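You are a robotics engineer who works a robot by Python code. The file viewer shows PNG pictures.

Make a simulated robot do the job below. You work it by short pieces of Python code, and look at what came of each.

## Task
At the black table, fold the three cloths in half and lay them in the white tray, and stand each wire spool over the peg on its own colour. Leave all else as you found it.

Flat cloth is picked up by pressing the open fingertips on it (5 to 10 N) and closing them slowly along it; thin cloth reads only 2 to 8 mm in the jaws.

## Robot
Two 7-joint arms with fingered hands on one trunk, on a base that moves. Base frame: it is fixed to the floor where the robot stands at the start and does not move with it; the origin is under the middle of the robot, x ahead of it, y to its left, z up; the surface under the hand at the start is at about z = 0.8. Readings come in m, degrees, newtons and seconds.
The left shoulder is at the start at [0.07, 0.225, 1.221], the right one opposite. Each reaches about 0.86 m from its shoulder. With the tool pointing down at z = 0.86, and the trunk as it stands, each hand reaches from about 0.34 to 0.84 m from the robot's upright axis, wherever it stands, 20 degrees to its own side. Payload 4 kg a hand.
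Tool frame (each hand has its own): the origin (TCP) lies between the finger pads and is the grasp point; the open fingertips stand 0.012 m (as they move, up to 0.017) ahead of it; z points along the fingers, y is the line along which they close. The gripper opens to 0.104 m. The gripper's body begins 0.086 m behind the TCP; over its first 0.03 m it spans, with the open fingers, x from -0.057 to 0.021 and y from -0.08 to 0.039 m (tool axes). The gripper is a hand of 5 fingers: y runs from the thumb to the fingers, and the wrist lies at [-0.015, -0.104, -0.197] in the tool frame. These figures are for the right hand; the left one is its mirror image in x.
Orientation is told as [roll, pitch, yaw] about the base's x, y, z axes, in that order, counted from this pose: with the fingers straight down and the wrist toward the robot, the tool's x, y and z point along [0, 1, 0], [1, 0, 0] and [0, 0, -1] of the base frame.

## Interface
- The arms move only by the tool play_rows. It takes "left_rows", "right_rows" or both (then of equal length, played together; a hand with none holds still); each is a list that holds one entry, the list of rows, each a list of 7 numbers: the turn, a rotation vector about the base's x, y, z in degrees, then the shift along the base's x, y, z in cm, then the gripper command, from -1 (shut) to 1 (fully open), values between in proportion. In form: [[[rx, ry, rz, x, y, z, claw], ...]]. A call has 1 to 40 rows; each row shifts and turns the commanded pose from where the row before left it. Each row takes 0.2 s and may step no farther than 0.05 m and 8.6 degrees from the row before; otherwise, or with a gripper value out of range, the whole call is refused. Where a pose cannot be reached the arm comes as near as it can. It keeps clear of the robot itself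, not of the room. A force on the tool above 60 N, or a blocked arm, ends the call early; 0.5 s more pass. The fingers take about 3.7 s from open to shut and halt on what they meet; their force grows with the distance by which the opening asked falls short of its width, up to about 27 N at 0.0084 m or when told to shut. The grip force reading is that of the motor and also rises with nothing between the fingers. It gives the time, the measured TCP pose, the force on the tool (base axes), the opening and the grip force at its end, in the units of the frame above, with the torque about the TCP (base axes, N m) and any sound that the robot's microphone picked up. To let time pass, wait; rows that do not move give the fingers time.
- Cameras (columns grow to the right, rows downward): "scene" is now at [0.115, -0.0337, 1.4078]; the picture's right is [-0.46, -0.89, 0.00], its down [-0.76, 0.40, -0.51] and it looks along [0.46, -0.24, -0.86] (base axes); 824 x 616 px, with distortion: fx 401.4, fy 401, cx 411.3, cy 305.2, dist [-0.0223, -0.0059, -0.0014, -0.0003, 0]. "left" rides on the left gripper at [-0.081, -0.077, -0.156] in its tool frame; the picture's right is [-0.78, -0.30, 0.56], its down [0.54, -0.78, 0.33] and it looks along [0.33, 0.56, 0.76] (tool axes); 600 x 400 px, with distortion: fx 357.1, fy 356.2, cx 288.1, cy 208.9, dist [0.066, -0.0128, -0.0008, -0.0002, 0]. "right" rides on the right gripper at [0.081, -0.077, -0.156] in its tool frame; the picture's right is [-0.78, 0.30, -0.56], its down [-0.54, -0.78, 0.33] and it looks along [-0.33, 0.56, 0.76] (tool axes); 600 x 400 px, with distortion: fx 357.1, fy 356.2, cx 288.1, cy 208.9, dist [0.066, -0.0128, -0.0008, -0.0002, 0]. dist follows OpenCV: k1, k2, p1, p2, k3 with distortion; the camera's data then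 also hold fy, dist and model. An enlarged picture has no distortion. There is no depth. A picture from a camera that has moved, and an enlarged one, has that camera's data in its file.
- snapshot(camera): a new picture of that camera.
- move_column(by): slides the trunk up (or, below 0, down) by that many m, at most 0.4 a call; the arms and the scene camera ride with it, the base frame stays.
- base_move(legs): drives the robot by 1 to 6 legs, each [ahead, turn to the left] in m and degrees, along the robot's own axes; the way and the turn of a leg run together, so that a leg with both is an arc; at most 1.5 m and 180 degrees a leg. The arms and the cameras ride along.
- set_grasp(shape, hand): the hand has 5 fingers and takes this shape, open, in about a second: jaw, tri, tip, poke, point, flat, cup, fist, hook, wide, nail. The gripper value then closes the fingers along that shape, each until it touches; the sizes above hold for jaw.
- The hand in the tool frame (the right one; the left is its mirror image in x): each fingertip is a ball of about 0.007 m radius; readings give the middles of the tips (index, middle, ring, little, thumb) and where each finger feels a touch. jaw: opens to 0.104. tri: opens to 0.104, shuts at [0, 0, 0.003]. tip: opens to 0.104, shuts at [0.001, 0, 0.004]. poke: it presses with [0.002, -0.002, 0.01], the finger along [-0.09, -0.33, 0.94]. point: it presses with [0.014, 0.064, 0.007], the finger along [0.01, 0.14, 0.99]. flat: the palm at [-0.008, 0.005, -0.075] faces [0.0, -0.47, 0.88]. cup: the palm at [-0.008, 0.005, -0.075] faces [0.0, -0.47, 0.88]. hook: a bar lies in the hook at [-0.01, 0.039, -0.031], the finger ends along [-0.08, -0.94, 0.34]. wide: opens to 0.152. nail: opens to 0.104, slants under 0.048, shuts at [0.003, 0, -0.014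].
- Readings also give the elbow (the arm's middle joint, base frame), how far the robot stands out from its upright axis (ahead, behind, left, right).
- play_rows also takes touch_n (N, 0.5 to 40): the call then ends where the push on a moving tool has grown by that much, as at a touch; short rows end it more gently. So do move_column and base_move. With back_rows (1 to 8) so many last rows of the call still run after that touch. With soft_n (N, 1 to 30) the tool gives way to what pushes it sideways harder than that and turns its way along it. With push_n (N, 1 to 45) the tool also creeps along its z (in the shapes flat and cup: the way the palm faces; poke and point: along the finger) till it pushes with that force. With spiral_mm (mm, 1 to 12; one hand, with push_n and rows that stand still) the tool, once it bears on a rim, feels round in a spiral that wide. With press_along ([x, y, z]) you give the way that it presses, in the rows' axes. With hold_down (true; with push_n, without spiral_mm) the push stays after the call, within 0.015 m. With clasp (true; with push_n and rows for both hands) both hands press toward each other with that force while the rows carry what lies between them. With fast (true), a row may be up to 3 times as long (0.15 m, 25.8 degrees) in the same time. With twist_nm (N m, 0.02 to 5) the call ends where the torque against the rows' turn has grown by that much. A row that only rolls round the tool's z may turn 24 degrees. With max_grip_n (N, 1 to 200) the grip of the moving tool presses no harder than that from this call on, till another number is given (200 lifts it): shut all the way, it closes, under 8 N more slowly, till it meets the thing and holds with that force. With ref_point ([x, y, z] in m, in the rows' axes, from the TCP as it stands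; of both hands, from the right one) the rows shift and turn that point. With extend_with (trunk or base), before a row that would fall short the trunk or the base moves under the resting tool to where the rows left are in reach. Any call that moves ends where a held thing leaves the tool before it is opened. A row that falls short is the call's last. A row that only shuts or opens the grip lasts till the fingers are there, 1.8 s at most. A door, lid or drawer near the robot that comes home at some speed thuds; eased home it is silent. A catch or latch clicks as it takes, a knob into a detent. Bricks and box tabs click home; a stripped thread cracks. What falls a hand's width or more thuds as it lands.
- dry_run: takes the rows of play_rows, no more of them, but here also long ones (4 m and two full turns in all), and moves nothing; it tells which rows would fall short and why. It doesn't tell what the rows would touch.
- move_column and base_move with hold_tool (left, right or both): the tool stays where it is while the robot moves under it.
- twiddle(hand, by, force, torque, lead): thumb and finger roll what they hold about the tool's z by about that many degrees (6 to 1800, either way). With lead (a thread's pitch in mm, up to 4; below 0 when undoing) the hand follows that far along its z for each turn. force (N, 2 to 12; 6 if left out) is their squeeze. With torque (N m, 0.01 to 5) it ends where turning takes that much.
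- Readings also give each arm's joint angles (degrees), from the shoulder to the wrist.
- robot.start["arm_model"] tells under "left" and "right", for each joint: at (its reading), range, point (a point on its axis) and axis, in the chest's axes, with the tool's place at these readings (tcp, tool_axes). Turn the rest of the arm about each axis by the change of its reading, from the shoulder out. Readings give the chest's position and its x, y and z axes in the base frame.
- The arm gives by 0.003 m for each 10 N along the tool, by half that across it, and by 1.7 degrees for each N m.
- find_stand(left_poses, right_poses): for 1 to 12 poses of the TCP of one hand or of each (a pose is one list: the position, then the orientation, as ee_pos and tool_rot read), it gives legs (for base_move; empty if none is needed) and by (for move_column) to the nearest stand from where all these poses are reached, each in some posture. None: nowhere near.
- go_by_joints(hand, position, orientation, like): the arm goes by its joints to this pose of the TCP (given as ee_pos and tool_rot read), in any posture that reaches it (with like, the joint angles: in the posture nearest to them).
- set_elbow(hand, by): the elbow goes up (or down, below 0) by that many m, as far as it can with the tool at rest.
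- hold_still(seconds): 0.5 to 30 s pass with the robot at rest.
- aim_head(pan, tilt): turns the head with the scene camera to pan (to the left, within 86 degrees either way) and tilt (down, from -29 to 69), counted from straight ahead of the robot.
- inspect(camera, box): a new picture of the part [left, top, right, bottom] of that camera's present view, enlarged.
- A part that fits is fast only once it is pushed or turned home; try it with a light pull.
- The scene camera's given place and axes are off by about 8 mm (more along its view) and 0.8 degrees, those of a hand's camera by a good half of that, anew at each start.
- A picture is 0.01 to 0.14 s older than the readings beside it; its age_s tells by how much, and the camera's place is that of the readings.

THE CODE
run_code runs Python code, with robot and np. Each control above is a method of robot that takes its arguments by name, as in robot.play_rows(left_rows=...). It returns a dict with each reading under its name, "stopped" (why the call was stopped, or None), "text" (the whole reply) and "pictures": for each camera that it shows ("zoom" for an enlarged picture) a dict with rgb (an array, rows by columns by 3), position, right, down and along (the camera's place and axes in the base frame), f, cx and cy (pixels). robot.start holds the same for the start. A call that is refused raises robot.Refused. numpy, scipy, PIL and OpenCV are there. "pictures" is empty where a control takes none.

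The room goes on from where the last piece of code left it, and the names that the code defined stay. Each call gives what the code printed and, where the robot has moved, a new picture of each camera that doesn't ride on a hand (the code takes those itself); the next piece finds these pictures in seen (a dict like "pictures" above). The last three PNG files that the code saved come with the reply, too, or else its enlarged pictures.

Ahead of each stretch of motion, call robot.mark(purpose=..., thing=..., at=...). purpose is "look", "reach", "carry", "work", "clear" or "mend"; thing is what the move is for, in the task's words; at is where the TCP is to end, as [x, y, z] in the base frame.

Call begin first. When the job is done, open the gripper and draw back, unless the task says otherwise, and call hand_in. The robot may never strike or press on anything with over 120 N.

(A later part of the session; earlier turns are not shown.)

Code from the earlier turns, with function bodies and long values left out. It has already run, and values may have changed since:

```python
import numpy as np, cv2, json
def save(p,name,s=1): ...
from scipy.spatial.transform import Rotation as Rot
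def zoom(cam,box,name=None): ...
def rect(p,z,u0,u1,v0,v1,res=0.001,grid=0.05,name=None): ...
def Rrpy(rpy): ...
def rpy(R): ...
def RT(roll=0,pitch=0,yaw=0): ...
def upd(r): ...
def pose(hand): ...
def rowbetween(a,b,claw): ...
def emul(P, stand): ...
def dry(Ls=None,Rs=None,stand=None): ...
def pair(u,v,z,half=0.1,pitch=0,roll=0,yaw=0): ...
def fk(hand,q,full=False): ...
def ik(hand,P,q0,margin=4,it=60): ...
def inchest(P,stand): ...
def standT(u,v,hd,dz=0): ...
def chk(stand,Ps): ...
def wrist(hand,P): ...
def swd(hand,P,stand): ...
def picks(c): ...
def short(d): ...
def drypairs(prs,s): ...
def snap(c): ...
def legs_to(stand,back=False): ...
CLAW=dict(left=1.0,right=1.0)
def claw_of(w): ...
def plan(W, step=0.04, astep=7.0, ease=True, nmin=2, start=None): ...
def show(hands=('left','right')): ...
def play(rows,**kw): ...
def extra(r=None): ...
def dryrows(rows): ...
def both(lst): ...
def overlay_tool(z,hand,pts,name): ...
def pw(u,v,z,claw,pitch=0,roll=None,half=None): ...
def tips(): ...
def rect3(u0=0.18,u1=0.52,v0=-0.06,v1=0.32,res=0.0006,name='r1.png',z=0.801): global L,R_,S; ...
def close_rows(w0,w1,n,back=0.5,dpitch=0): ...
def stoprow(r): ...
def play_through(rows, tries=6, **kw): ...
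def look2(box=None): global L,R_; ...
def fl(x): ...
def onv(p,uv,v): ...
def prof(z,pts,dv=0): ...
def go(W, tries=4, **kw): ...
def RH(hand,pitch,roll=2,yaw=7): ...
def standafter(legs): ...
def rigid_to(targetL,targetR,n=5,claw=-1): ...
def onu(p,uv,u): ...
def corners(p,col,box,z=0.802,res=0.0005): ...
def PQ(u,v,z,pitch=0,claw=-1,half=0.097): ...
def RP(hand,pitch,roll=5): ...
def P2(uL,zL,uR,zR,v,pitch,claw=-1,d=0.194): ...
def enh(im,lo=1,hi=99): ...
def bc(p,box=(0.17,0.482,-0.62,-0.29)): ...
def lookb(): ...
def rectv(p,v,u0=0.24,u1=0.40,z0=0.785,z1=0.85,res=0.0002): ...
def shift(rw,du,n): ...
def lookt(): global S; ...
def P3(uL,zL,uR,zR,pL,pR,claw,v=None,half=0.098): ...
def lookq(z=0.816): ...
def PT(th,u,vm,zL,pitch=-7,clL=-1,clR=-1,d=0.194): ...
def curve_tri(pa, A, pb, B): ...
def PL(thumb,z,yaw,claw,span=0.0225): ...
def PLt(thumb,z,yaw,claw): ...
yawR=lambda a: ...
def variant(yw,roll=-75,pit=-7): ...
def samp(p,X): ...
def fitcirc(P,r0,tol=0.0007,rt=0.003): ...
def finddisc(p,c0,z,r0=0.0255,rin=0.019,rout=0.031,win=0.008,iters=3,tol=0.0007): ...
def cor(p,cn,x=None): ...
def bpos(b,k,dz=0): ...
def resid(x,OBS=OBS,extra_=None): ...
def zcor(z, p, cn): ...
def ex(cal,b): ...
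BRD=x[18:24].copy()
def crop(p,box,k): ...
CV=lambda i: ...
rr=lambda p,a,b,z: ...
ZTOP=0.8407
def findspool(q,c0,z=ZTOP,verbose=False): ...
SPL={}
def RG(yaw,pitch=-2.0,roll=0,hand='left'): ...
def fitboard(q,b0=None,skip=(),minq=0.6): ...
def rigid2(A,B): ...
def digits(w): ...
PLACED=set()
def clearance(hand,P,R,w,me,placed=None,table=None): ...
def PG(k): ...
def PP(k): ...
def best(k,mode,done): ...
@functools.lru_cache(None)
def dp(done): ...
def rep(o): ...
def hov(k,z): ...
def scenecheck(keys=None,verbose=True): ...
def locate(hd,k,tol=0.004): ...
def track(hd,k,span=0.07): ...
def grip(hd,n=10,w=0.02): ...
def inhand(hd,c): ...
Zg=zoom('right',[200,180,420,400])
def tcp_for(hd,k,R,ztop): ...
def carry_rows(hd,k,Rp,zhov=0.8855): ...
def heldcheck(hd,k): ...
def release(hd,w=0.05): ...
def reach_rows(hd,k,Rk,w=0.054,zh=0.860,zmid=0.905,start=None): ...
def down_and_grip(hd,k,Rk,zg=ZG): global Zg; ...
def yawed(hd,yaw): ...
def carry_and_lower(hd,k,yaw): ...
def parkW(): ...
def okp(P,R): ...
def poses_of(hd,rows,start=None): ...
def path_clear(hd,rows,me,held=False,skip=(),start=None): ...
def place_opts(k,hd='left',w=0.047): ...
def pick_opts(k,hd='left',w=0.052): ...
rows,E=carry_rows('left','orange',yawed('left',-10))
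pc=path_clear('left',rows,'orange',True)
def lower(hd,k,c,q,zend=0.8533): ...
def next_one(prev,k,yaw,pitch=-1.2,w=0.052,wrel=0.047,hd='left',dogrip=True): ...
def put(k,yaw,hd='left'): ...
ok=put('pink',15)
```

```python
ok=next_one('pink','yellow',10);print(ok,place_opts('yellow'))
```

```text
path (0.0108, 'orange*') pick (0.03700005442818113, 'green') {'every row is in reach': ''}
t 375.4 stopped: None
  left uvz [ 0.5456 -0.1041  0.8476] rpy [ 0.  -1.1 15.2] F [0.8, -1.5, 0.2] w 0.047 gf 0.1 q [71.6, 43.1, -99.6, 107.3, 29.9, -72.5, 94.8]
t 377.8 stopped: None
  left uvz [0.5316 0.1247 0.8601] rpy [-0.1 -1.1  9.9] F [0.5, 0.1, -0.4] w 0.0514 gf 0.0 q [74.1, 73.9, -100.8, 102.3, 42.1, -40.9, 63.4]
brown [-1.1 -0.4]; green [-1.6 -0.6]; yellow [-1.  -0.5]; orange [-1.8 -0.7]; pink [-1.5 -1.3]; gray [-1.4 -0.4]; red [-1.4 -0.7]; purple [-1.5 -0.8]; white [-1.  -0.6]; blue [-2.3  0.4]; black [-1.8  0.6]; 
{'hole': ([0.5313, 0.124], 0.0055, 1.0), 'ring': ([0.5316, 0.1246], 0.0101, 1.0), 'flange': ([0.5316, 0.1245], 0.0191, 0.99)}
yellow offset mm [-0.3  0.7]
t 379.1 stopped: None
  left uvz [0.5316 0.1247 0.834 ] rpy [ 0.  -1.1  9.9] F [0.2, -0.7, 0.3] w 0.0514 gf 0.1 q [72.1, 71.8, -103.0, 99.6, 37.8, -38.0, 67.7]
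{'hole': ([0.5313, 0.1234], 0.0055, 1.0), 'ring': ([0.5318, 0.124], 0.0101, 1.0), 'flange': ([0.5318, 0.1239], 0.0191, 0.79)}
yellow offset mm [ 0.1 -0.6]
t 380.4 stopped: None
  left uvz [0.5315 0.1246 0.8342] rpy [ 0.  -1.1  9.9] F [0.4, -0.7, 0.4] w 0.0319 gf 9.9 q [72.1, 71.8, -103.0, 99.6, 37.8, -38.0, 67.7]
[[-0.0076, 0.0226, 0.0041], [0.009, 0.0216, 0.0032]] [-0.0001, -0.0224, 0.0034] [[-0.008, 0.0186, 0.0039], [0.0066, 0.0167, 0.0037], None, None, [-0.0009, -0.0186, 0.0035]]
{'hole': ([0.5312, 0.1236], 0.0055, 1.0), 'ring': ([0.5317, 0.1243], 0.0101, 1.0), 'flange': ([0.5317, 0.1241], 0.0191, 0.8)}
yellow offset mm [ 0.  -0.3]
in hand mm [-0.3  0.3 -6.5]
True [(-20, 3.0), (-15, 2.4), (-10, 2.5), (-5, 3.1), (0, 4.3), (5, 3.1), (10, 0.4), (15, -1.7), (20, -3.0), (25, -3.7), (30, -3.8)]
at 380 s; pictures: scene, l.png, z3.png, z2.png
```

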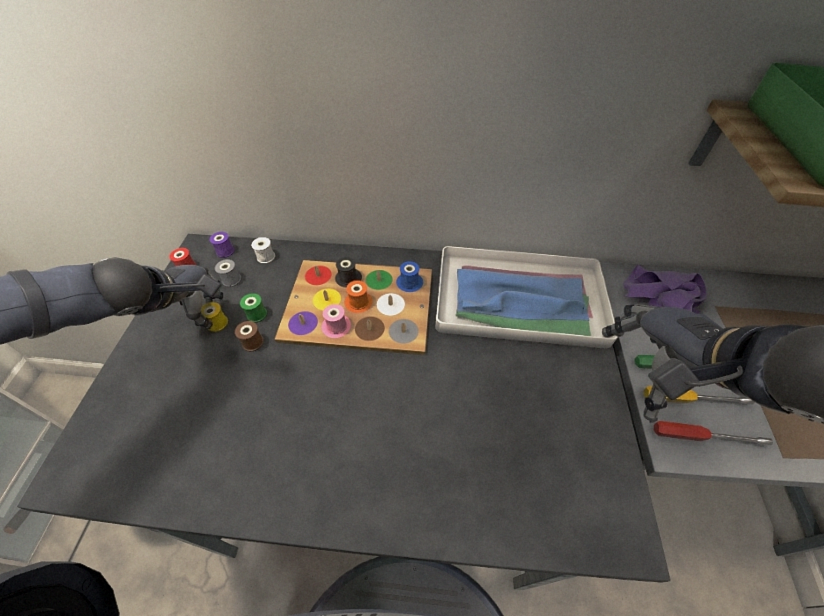

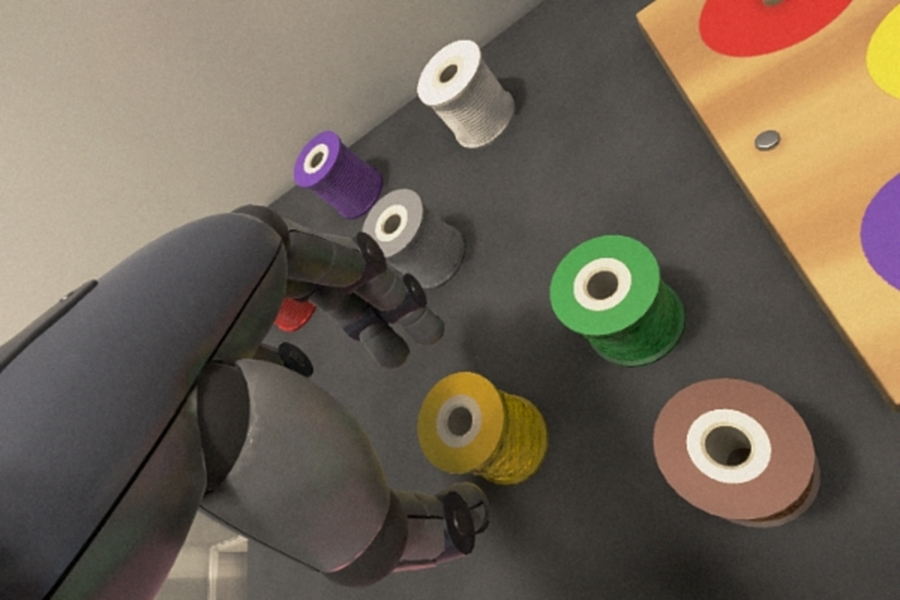

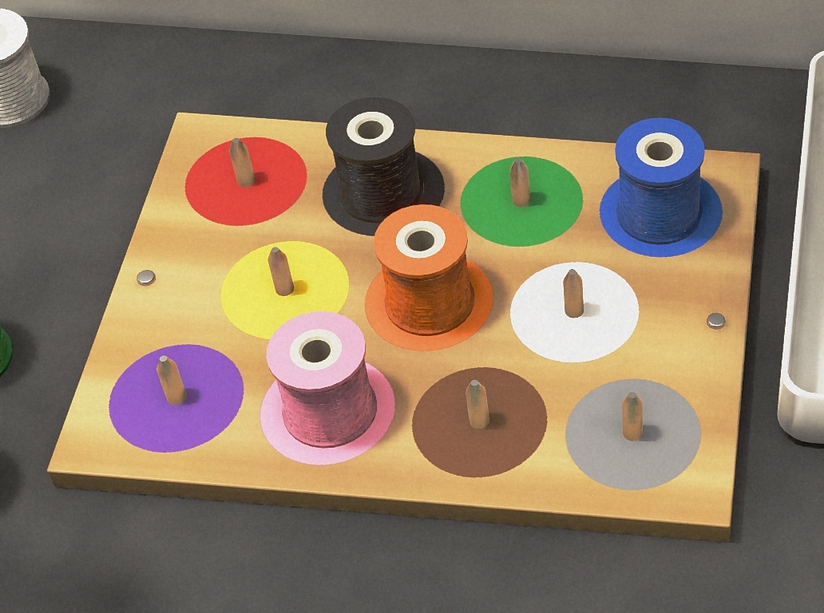

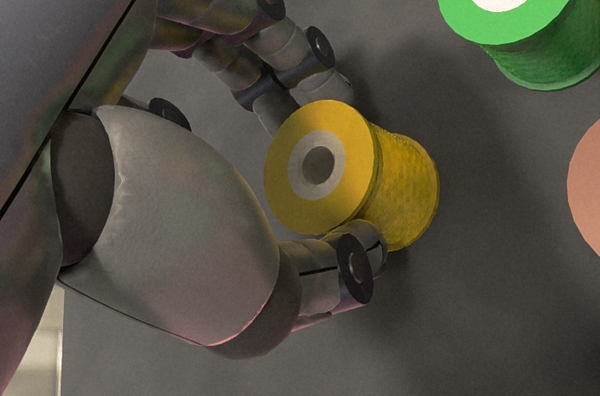

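```python
ok=put('yellow',1)
print(pick_opts('gray'),pick_opts('green'),sep='\n')
```

```text
path (0.0243, 'spool-orange')
t 383.3 stopped: None
  left uvz [ 0.6035 -0.0712  0.8796] rpy [ 0.2 -1.3  1. ] F [-0.5, -0.3, 0.5] w 0.0306 gf 10.1 q [77.9, 47.1, -99.5, 98.2, 41.0, -54.8, 70.8]
{'hole': ([0.6027, -0.0725], 0.0054, 0.92), 'ring': ([0.6032, -0.072], 0.0101, 1.0), 'flange': ([0.6035, -0.0728], 0.0197, 0.5)}
in hand before [-0.3  0.3 -6.5] now [-0.8 -0.2 -6.5] to peg [-0.7 -1.2]
board ['black', 'green', 'blue', 'yellow', 'orange', 'white', 'brown'] [[0.4, 0.4], [0.2, 0.3], [0.2, 0.2], [0.1, 0.5], [-0.0, 0.4], [-0.1, 0.3], [-0.2, 0.3]]
t 385.2 stopped: None
  left uvz [ 0.6037 -0.0703  0.8467] rpy [ 0.2 -1.3  1. ] F [0.5, 0.3, 0.7] w 0.0306 gf 10.4 q [74.0, 45.7, -99.6, 95.1, 37.3, -52.0, 72.4]
{'hole': ([0.6032, -0.0717], 0.0055, 0.94), 'ring': ([0.6036, -0.0713], 0.0101, 1.0), 'flange': ([0.6029, -0.0708], 0.0198, 0.52)}
in hand before [-0.3  0.3 -6.5] now [-0.9  0.  -6.5] to peg [-0.2 -0.6]
board ['black', 'green', 'blue', 'yellow', 'white'] [[0.5, 0.2], [0.4, 0.2], [0.4, 0.1], [0.2, 0.5], [0.1, 0.2]]
seated
[(-30, 18.3), (-20, 17.5), (-10, 19.1), (0, 22.9), (10, 22.9), (20, 22.3), (30, 23.8), (40, 22.3), (50, 22.8), (60, 25.5)]
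[(-30, 15.1), (-20, 7.4), (-10, 0.3), (0, -4.2), (10, -4.7), (20, -4.7), (30, -3.5), (40, 1.8), (50, 9.2), (60, 17.2)]
at 385 s; pictures: scene, z2.png, z3.png
```

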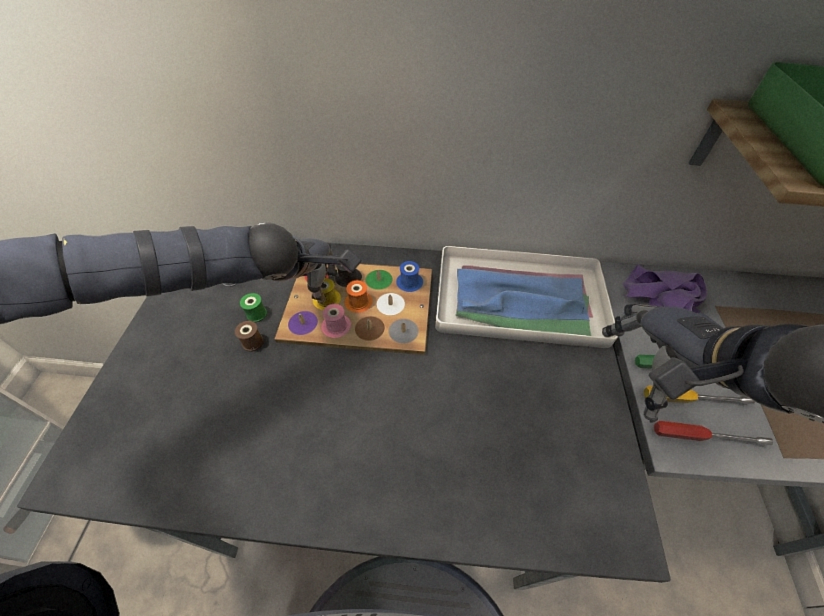

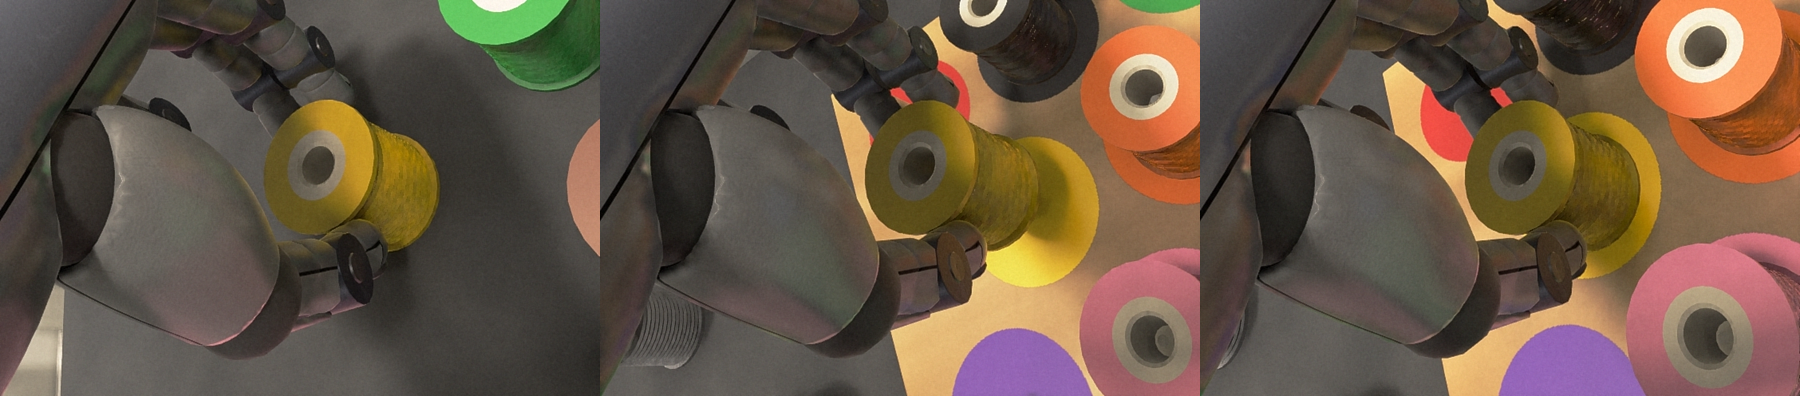

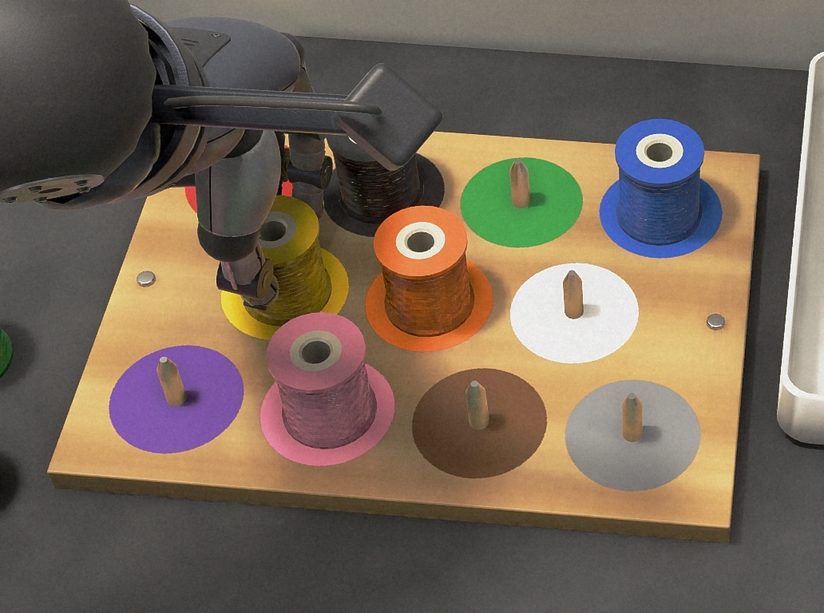

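```python
ok=next_one('yellow','gray',10,wrel=0.046);print(ok,place_opts('gray'))
```

```text
path (0.0067, 'black*') pick (0.02293496878988193, 'purple') {'every row is in reach': ''}
t 386.7 stopped: None
  left uvz [ 0.6039 -0.0703  0.8467] rpy [ 0.2 -1.3  1. ] F [0.6, 0.0, 1.2] w 0.0452 gf 0.2 q [74.0, 45.7, -99.6, 95.1, 37.3, -52.0, 72.4]
t 389.2 stopped: None
  left uvz [0.6406 0.1408 0.8602] rpy [ 0.  -1.1  9.8] F [0.4, -0.2, -0.2] w 0.0508 gf 0.1 q [76.3, 57.8, -99.4, 75.1, 59.7, -36.3, 45.5]
brown [-1.  -0.4]; green [-1.6 -0.6]; yellow [-1.8 -1.5]; orange [-1.9 -0.7]; pink [-1.5 -1.3]; gray [-1.3 -0.4]; red [-1.1 -0.5]; purple None; white [-0.9 -0.5]; blue [-2.3  0.4]; black [-1.8  0.6]; 
{'hole': ([0.6397, 0.1399], 0.0055, 0.98), 'ring': ([0.6401, 0.1405], 0.01, 1.0), 'flange': ([0.6401, 0.1404], 0.0191, 0.62)}
gray offset mm [-0.4  0.2]
t 390.5 stopped: None
  left uvz [0.6407 0.1409 0.8344] rpy [ 0.  -1.2 10.3] F [0.7, 0.0, 0.9] w 0.0508 gf 0.0 q [74.7, 55.9, -101.7, 72.5, 57.9, -33.2, 48.5]
{'hole': ([0.6397, 0.1401], 0.0054, 1.0), 'ring': ([0.6401, 0.1407], 0.01, 1.0), 'flange': ([0.6401, 0.1411], 0.0187, 0.39)}
gray offset mm [0.  0.2]
t 391.8 stopped: None
  left uvz [0.6405 0.1408 0.8343] rpy [ 0.  -1.1 10.3] F [0.6, 0.0, 0.5] w 0.0302 gf 10.0 q [74.7, 55.9, -101.7, 72.5, 57.9, -33.2, 48.5]
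[[-0.0092, 0.0227, 0.0046], [0.0089, 0.0211, 0.0037]] [0.0, -0.0241, 0.0027] [[-0.0064, 0.0178, 0.0035], [0.0067, 0.0174, 0.0037], None, None, [-0.0008, -0.0176, 0.0031]]
{'hole': ([0.6394, 0.1404], 0.0054, 1.0), 'ring': ([0.6398, 0.1411], 0.0101, 1.0), 'flange': ([0.64, 0.1409], 0.0193, 0.38)}
gray offset mm [-0.3  0.6]
in hand mm [ 0.4 -0.6 -6.4]
True [(-20, 32.7), (-15, 30.7), (-10, 28.4), (-5, 26.4), (0, 24.8), (5, 23.6), (10, 22.9), (15, 22.8), (20, 23.1), (25, 23.9), (30, 24.5)]
at 392 s; pictures: scene, l.png, z3.png, z2.png
```

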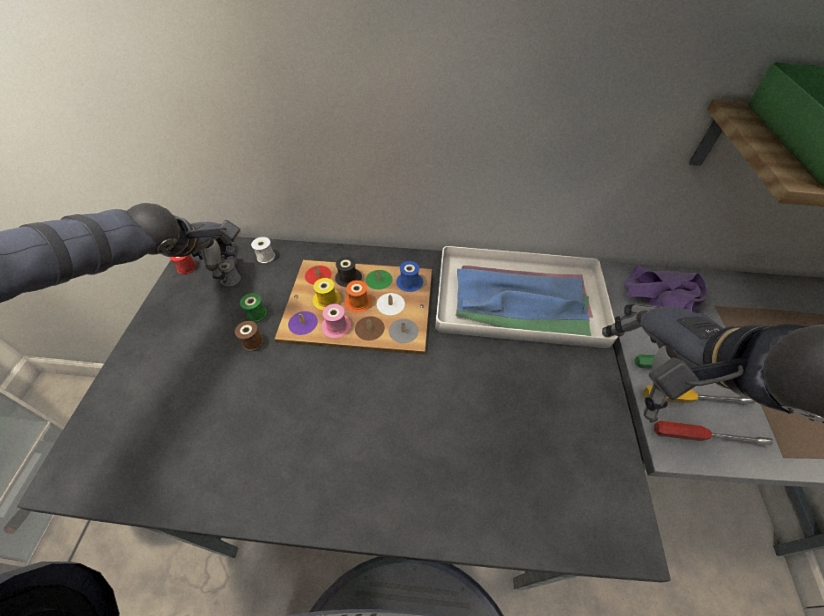

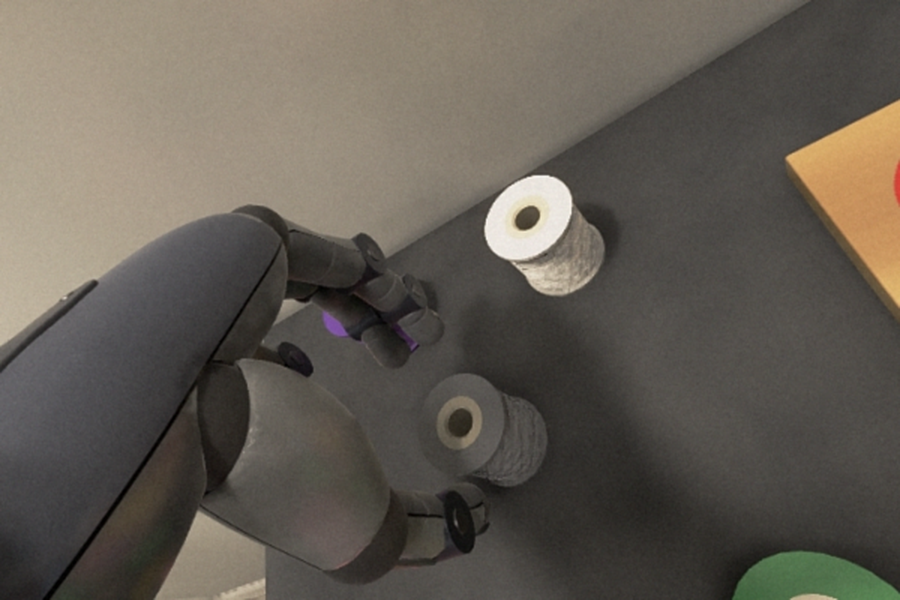

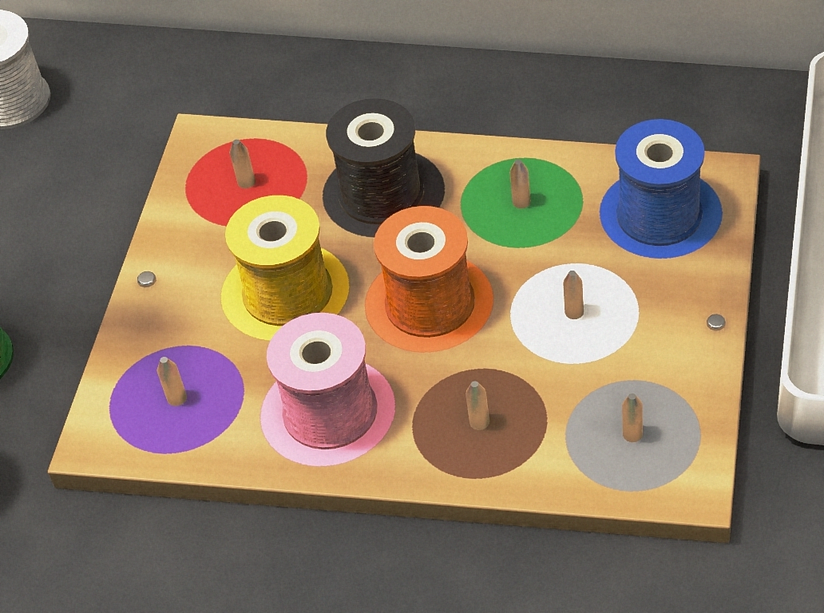

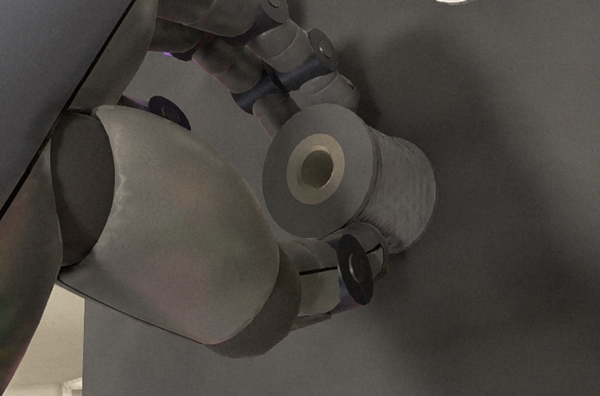

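```python
ok=put('gray',-10)
```

```text
path (0.0211, 'spool-orange')
t 395.8 stopped: None
  left uvz [ 0.5483 -0.2285  0.8789] rpy [  0.   -1.4 -10. ] F [0.8, -1.2, -0.3] w 0.03 gf 10.4 q [76.7, 31.3, -100.4, 105.1, 35.3, -64.5, 79.1]
{'hole': ([0.5467, -0.2288], 0.0055, 1.0), 'ring': ([0.5473, -0.2284], 0.0101, 1.0), 'flange': ([0.5475, -0.2285], 0.0191, 0.46)}
in hand before [ 0.4 -0.6 -6.4] now [-0.1 -0.8 -6.4] to peg [-0.3 -1.3]
board ['blue', 'gray'] [[0.4, -0.2], [0.2, 0.3]]
t 397.6 stopped: None
  left uvz [ 0.5485 -0.2276  0.8466] rpy [  0.   -1.4 -10.1] F [1.0, -1.0, 0.7] w 0.03 gf 10.2 q [73.0, 30.5, -101.2, 102.1, 31.4, -62.1, 79.9]
{'hole': ([0.5469, -0.228], 0.0055, 1.0), 'ring': ([0.5476, -0.2276], 0.0101, 1.0), 'flange': ([0.5479, -0.2278], 0.019, 0.4)}
in hand before [ 0.4 -0.6 -6.4] now [-0.2 -0.7 -6.4] to peg [ 0.1 -0.5]
board ['gray'] [[0.3, 0.0]]
seated
at 398 s; pictures: scene, z2.png, z3.png
```

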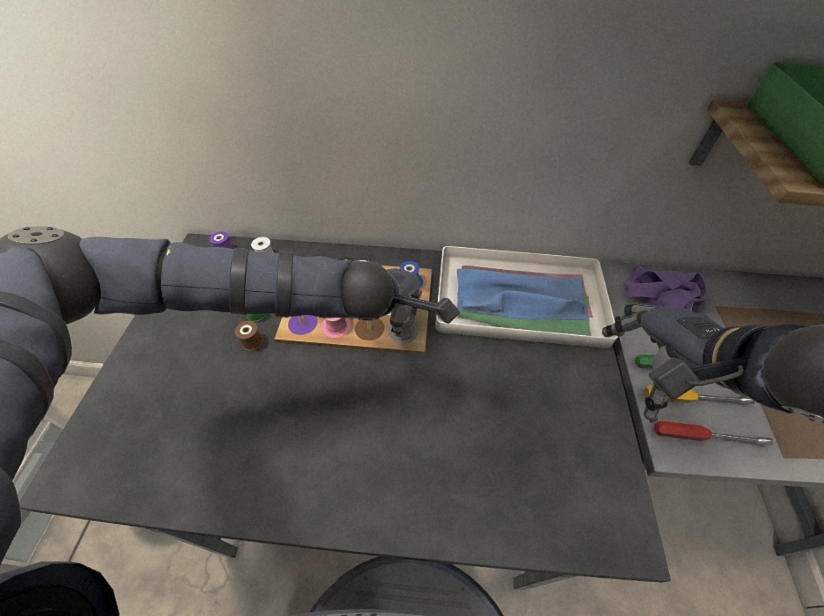

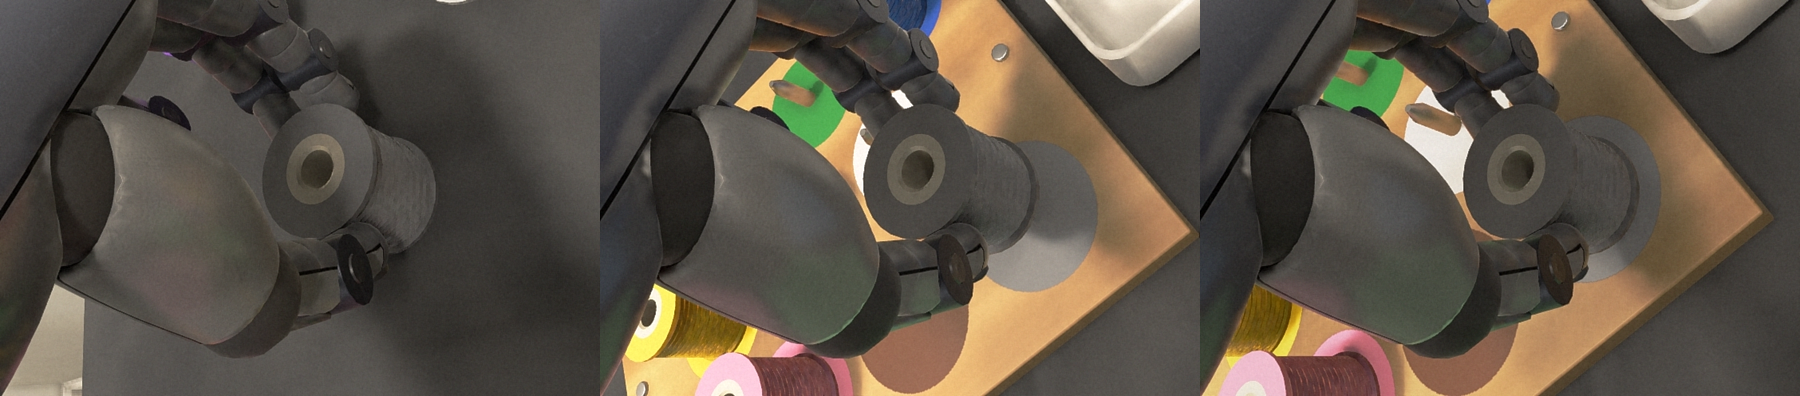

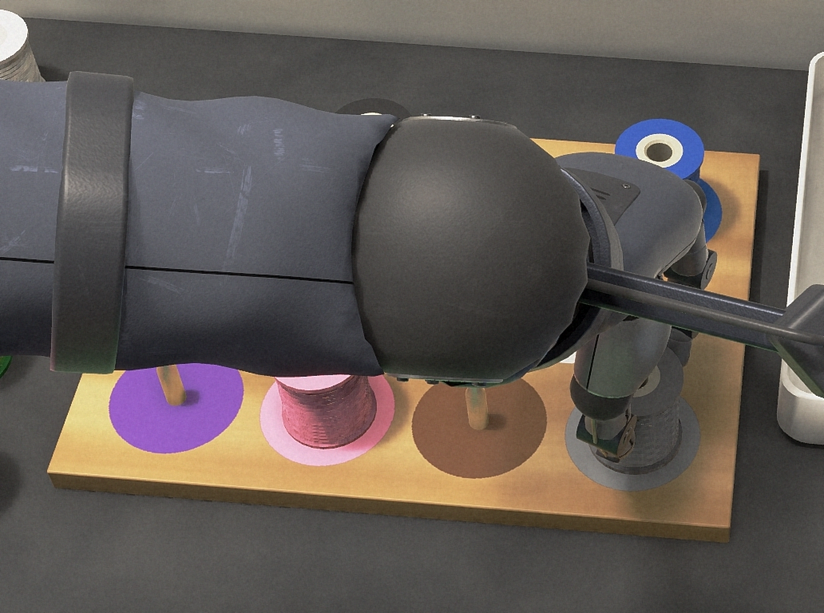

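```python
ok=next_one('gray','green',-25);print(ok,place_opts('green'))
```

```text
path (0.0132, 'green') pick (0.011261360510310157, 'brown') {'every row is in reach': ''}
t 399.1 stopped: None
  left uvz [ 0.5486 -0.2274  0.847 ] rpy [  0.   -1.4 -10. ] F [1.0, -1.0, 1.3] w 0.0472 gf 0.0 q [73.0, 30.6, -101.1, 102.1, 31.4, -62.2, 79.9]
t 402.0 stopped: None
  left uvz [0.5612 0.0579 0.8601] rpy [ -0.1  -0.9 -25.2] F [-0.9, 0.0, 0.8] w 0.0515 gf 0.1 q [83.1, 65.7, -110.5, 92.6, 82.3, -25.6, 4.8]
brown [-1.  -0.4]; green [-1.6 -0.6]; yellow [-1.8 -1.5]; orange [-1.9 -0.7]; pink [-1.5 -1.3]; gray [-2.1 -1.3]; red None; purple [-1.5 -0.8]; white [-1.  -0.5]; blue [-2.3  0.5]; black [-1.8  0.6]; 
{'hole': ([0.5593, 0.0566], 0.0055, 1.0), 'ring': ([0.56, 0.0569], 0.0101, 1.0), 'flange': ([0.5599, 0.0567], 0.019, 0.73)}
green offset mm [-1.3 -0.5]
t 403.3 stopped: None
  left uvz [0.5606 0.0569 0.8348] rpy [ -0.2  -1.5 -24.7] F [-0.9, -0.8, 2.1] w 0.0515 gf 0.0 q [79.7, 64.2, -110.7, 90.6, 79.8, -21.7, 6.9]
{'hole': ([0.5602, 0.0571], 0.0055, 0.99), 'ring': ([0.561, 0.0574], 0.0101, 1.0), 'flange': ([0.5605, 0.0569], 0.0188, 0.71)}
green offset mm [1.  0.4]
t 404.6 stopped: None
  left uvz [0.5599 0.0568 0.8345] rpy [ -0.2  -1.5 -24.7] F [-0.6, -1.1, 2.0] w 0.0314 gf 6.7 q [79.6, 64.4, -110.7, 90.7, 79.5, -21.6, 7.1]
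[[-0.0083, 0.021, 0.0035], [0.0092, 0.0235, 0.0035]] [0.0005, -0.0239, 0.0028] [[-0.0057, 0.0166, 0.0042], [0.0082, 0.017, 0.0028], None, None, [0.0006, -0.0187, 0.0033]]
{'hole': ([0.5597, 0.0579], 0.0054, 0.81), 'ring': ([0.5605, 0.0581], 0.0101, 1.0), 'flange': ([0.5605, 0.058], 0.0191, 0.52)}
green offset mm [0.6 1.2]
in hand mm [ 1.4  0.2 -6.2]
True [(-20, -3.5), (-15, -2.5), (-10, -0.9), (-5, 1.5), (0, 4.5), (5, 7.8), (10, 11.4), (15, 15.1), (20, 18.1), (25, 17.3), (30, 17.2)]
at 405 s; pictures: scene, l.png, z3.png, z2.png
```

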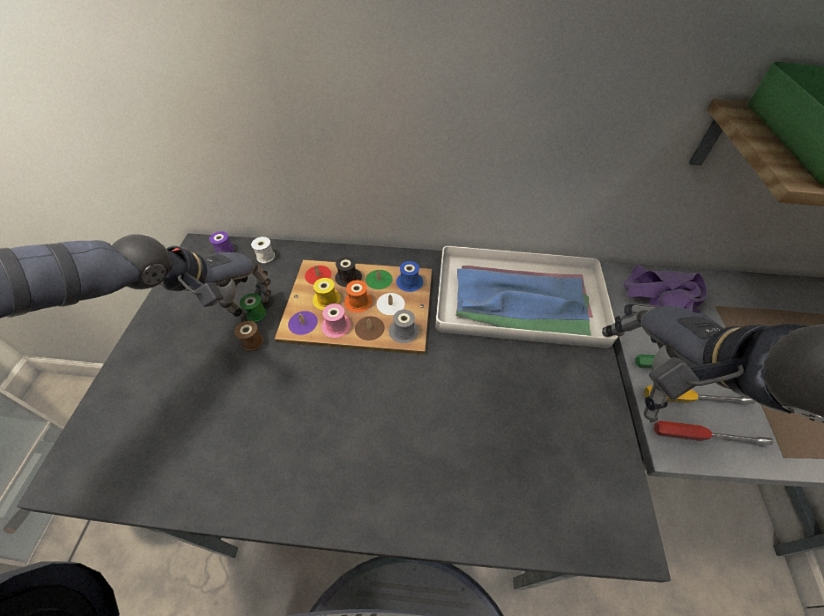

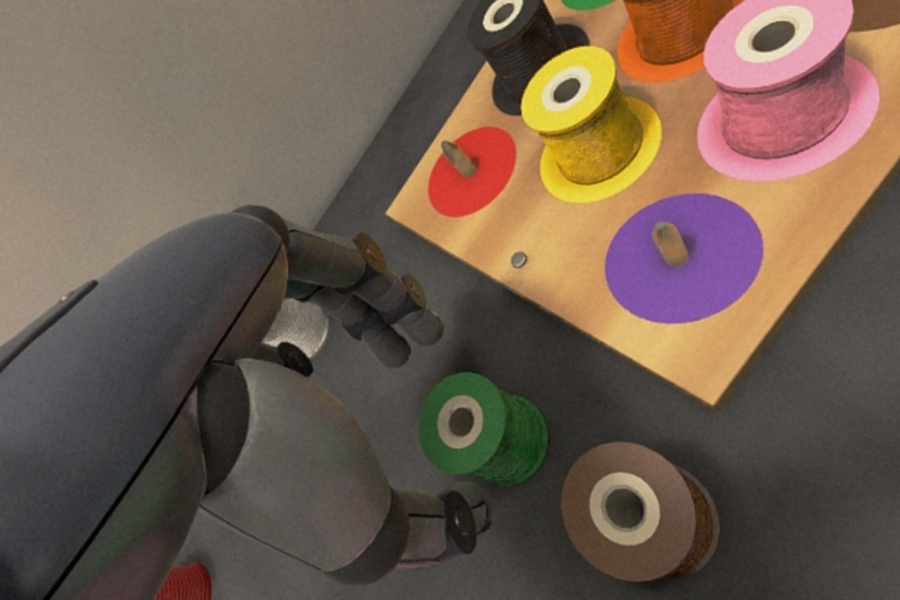

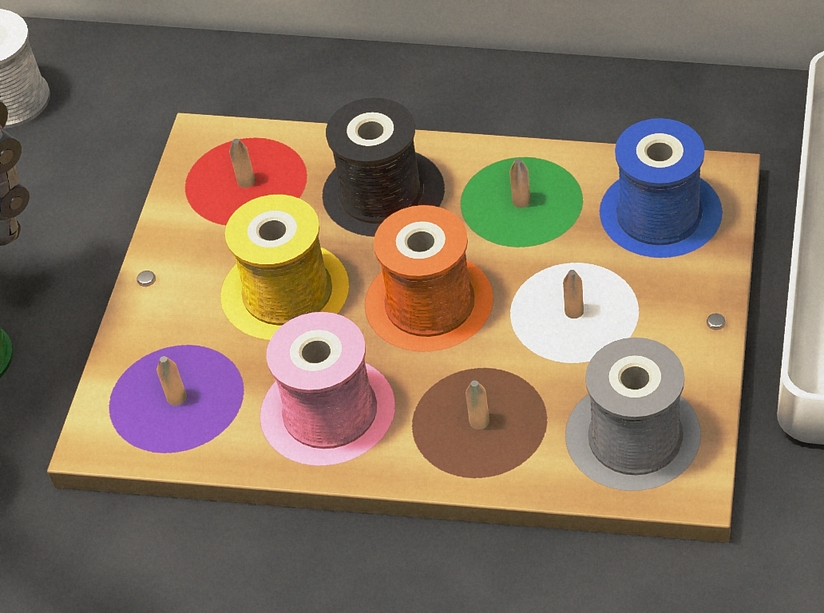

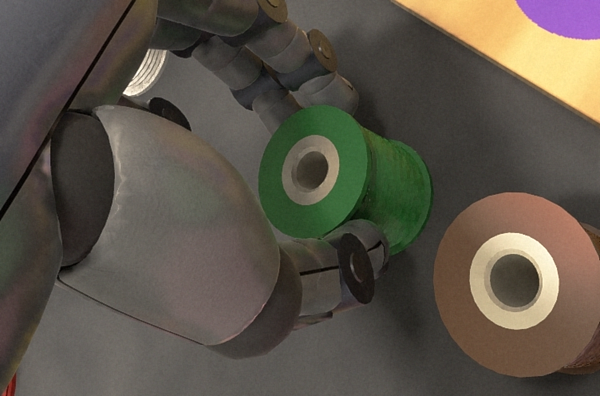

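```python
ok=put('green',10)
print(pick_opts('brown'))
```

```text
path (0.0128, 'brown')
t 407.7 stopped: None
  left uvz [ 0.6661 -0.1638  0.8787] rpy [ 0.1 -1.1 10. ] F [0.7, -0.7, -0.6] w 0.0304 gf 7.1 q [80.2, 25.5, -101.4, 79.2, 44.4, -61.2, 80.4]
{'hole': ([0.6645, -0.1621], 0.0055, 0.87), 'ring': ([0.6652, -0.1617], 0.01, 1.0), 'flange': ([0.6652, -0.1617], 0.0188, 0.46)}
in hand before [ 1.4  0.2 -6.2] now [ 2.3 -0.4 -6.2] to peg [-0.8  0.7]
board ['green', 'blue'] [[0.2, 0.8], [0.3, 0.6]]
t 409.4 stopped: None
  left uvz [ 0.6673 -0.1632  0.8473] rpy [ 0.1 -1.2  9.9] F [-0.4, -1.0, 0.6] w 0.0304 gf 6.6 q [76.8, 24.2, -101.7, 75.9, 41.7, -58.5, 81.2]
{'hole': ([0.6654, -0.1615], 0.0055, 0.88), 'ring': ([0.666, -0.1611], 0.01, 1.0), 'flange': ([0.6659, -0.161], 0.0186, 0.39)}
in hand before [ 1.4  0.2 -6.2] now [ 2.3 -0.8 -6.2] to peg [0.2 1.1]
board ['red', 'green', 'blue'] [[0.4, 0.4], [0.1, 0.2], [0.2, 0.3]]
seated
[(-30, 8.6), (-20, 2.8), (-10, -1.0), (0, -2.2), (10, -1.5), (20, -1.9), (30, -2.1), (40, -0.1), (50, 4.4), (60, 10.6)]
at 409 s; pictures: scene, z2.png, z3.png
```

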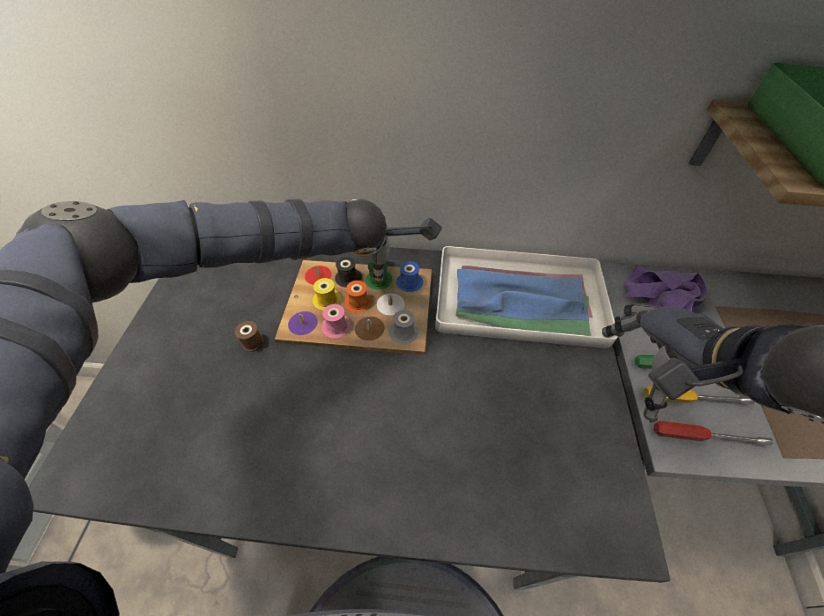

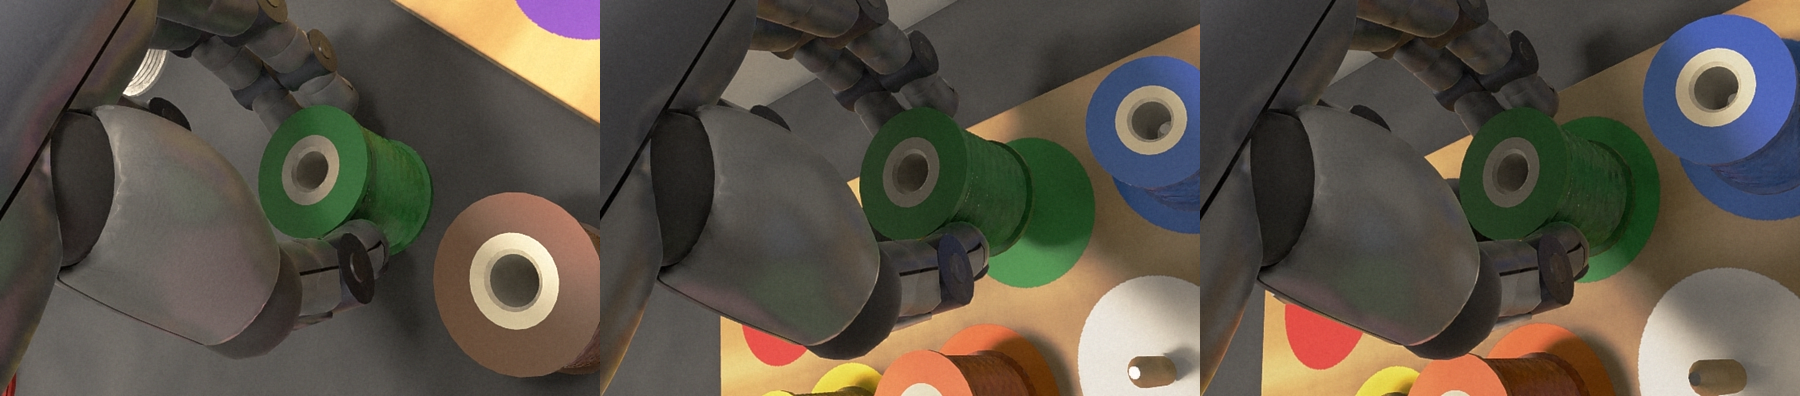

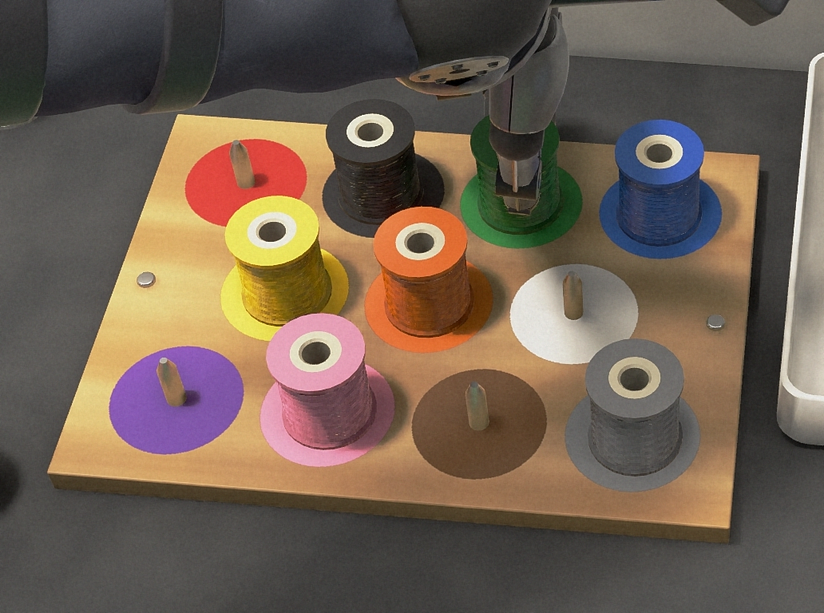

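```python
ok=next_one('green','brown',0);print(ok,place_opts('brown'))
```

```text
path (0.0132, 'brown') pick (0.06224674306813032, 'peg') {'every row is in reach': ''}
t 410.9 stopped: None
  left uvz [ 0.6672 -0.1632  0.8478] rpy [ 0.1 -1.2  9.9] F [-0.1, -1.0, 1.1] w 0.0468 gf 0.0 q [76.9, 24.3, -101.7, 75.9, 41.7, -58.6, 81.2]
t 413.8 stopped: None
  left uvz [0.4981 0.0416 0.8598] rpy [-0.1 -1.3 -0.1] F [0.2, -1.3, 0.2] w 0.0509 gf 0.0 q [78.0, 72.2, -108.0, 114.3, 33.6, -43.4, 69.7]
brown [-1.1 -0.5]; green [-2. -0.]; yellow [-1.9 -1.6]; orange [-1.8 -0.8]; pink [-1.5 -1.4]; gray [-2.2 -1.4]; red [-1.1 -0.6]; purple [-1.5 -0.9]; white [-0.9 -0.6]; blue [-2.4  0.3]; black [-1.9  0.5]; 
{'hole': ([0.4978, 0.0419], 0.0055, 1.0), 'ring': ([0.4983, 0.0423], 0.0101, 1.0), 'flange': ([0.4983, 0.0422], 0.019, 0.59)}
brown offset mm [0.1 0.2]
t 415.0 stopped: None
  left uvz [0.4985 0.0428 0.8345] rpy [-0.1 -1.3 -0.1] F [0.5, -1.6, 0.2] w 0.0509 gf 0.1 q [74.3, 70.4, -107.9, 111.5, 29.2, -41.2, 72.9]
{'hole': ([0.4975, 0.0416], 0.0054, 1.0), 'ring': ([0.498, 0.0422], 0.01, 1.0), 'flange': ([0.4979, 0.0422], 0.0188, 0.56)}
brown offset mm [-0.3 -0.1]
t 416.3 stopped: None
  left uvz [0.4984 0.0427 0.8343] rpy [-0.1 -1.3 -0.1] F [0.5, -1.7, 0.0] w 0.0308 gf 9.9 q [74.3, 70.4, -107.9, 111.5, 29.2, -41.2, 72.9]
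[[-0.0093, 0.0211, 0.005], [0.0086, 0.0222, 0.0043]] [-0.0001, -0.0236, 0.0038] [[-0.0057, 0.017, 0.0043], [0.0079, 0.017, 0.0045], None, None, [-0.0005, -0.0184, 0.0028]]
{'hole': ([0.4973, 0.0425], 0.0055, 0.91), 'ring': ([0.4978, 0.043], 0.0101, 1.0), 'flange': ([0.4978, 0.0427], 0.0192, 0.47)}
brown offset mm [-0.4  0.7]
in hand mm [ 0.2 -0.4 -6.4]
True [(-20, 15.4), (-15, 12.4), (-10, 9.7), (-5, 7.2), (0, 5.2), (5, 3.7), (10, 2.7), (15, 2.4), (20, 2.6), (25, 3.5), (30, 4.1)]
at 416 s; pictures: scene, l.png, z3.png, z2.png
```

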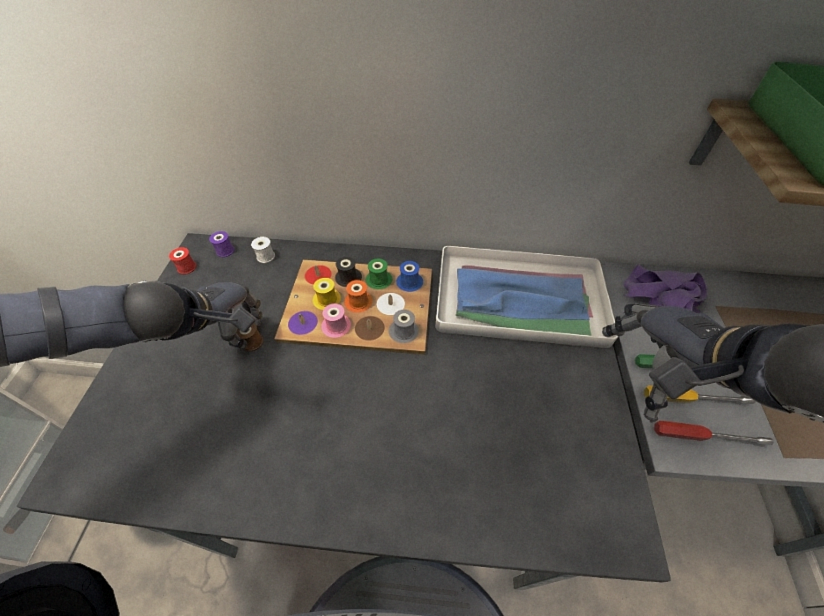

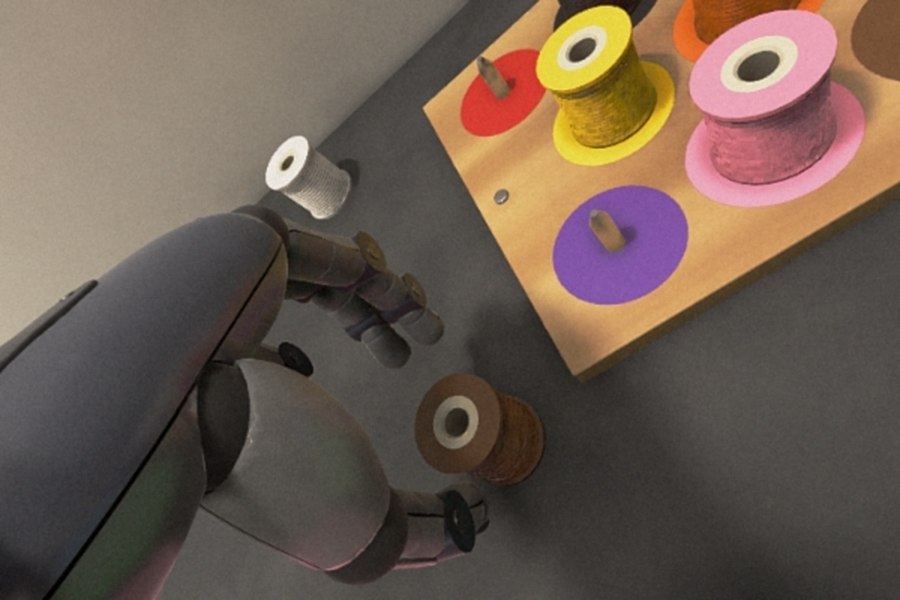

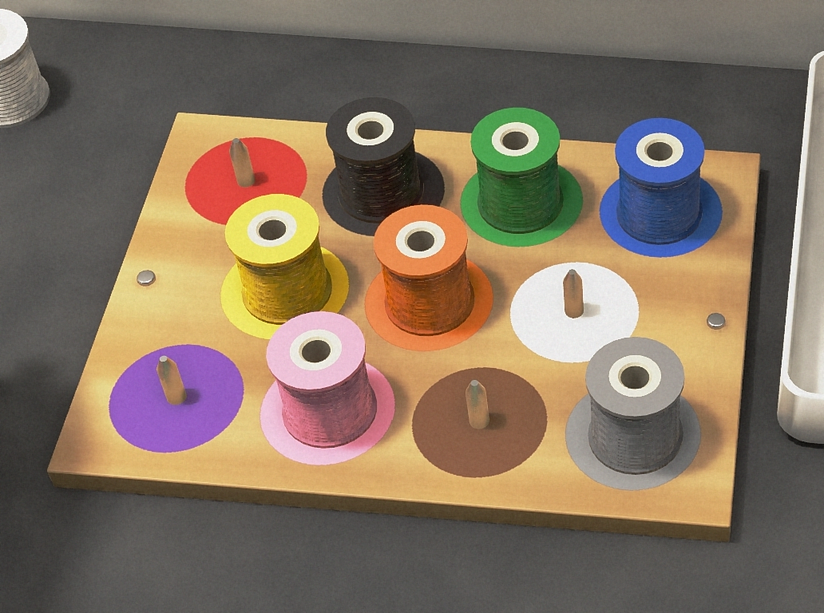

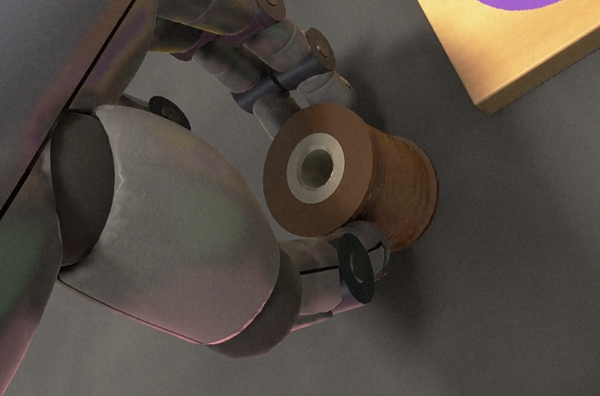

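```python
ok=put('brown',-12)
```

```text
path (0.0156, 'spool-pink')
t 419.2 stopped: None
  left uvz [ 0.5467 -0.1654  0.8795] rpy [ -0.2  -1.4 -11.7] F [0.0, 0.0, 0.3] w 0.0292 gf 10.4 q [80.3, 41.5, -105.0, 108.7, 36.6, -56.3, 75.5]
{'hole': ([0.5448, -0.1658], 0.0056, 0.93), 'ring': ([0.5456, -0.1656], 0.0101, 1.0), 'flange': ([0.5458, -0.1657], 0.0191, 0.5)}
in hand before [ 0.2 -0.4 -6.4] now [-0.4 -0.9 -6.4] to peg [-0.4 -0.4]
board ['blue', 'white', 'brown', 'gray'] [[0.7, -0.0], [0.4, 0.1], [0.2, 0.2], [0.0, 0.1]]
t 421.0 stopped: None
  left uvz [ 0.5469 -0.1652  0.8463] rpy [ -0.2  -1.4 -11.7] F [0.4, -0.2, 0.1] w 0.0314 gf 7.4 q [76.0, 40.4, -105.3, 105.6, 32.2, -54.1, 76.8]
{'hole': ([0.5453, -0.1653], 0.0056, 0.96), 'ring': ([0.5462, -0.1652], 0.0101, 1.0), 'flange': ([0.5461, -0.1652], 0.019, 0.38)}
in hand before [ 0.2 -0.4 -6.4] now [-0.1 -0.6 -6.4] to peg [ 0.2 -0.1]
board ['green', 'blue', 'white', 'brown', 'gray'] [[-0.1, -0.7], [0.2, 0.2], [0.0, 0.2], [0.0, 0.1], [0.2, 0.3]]
seated
at 421 s; pictures: scene, z2.png, z3.png
```

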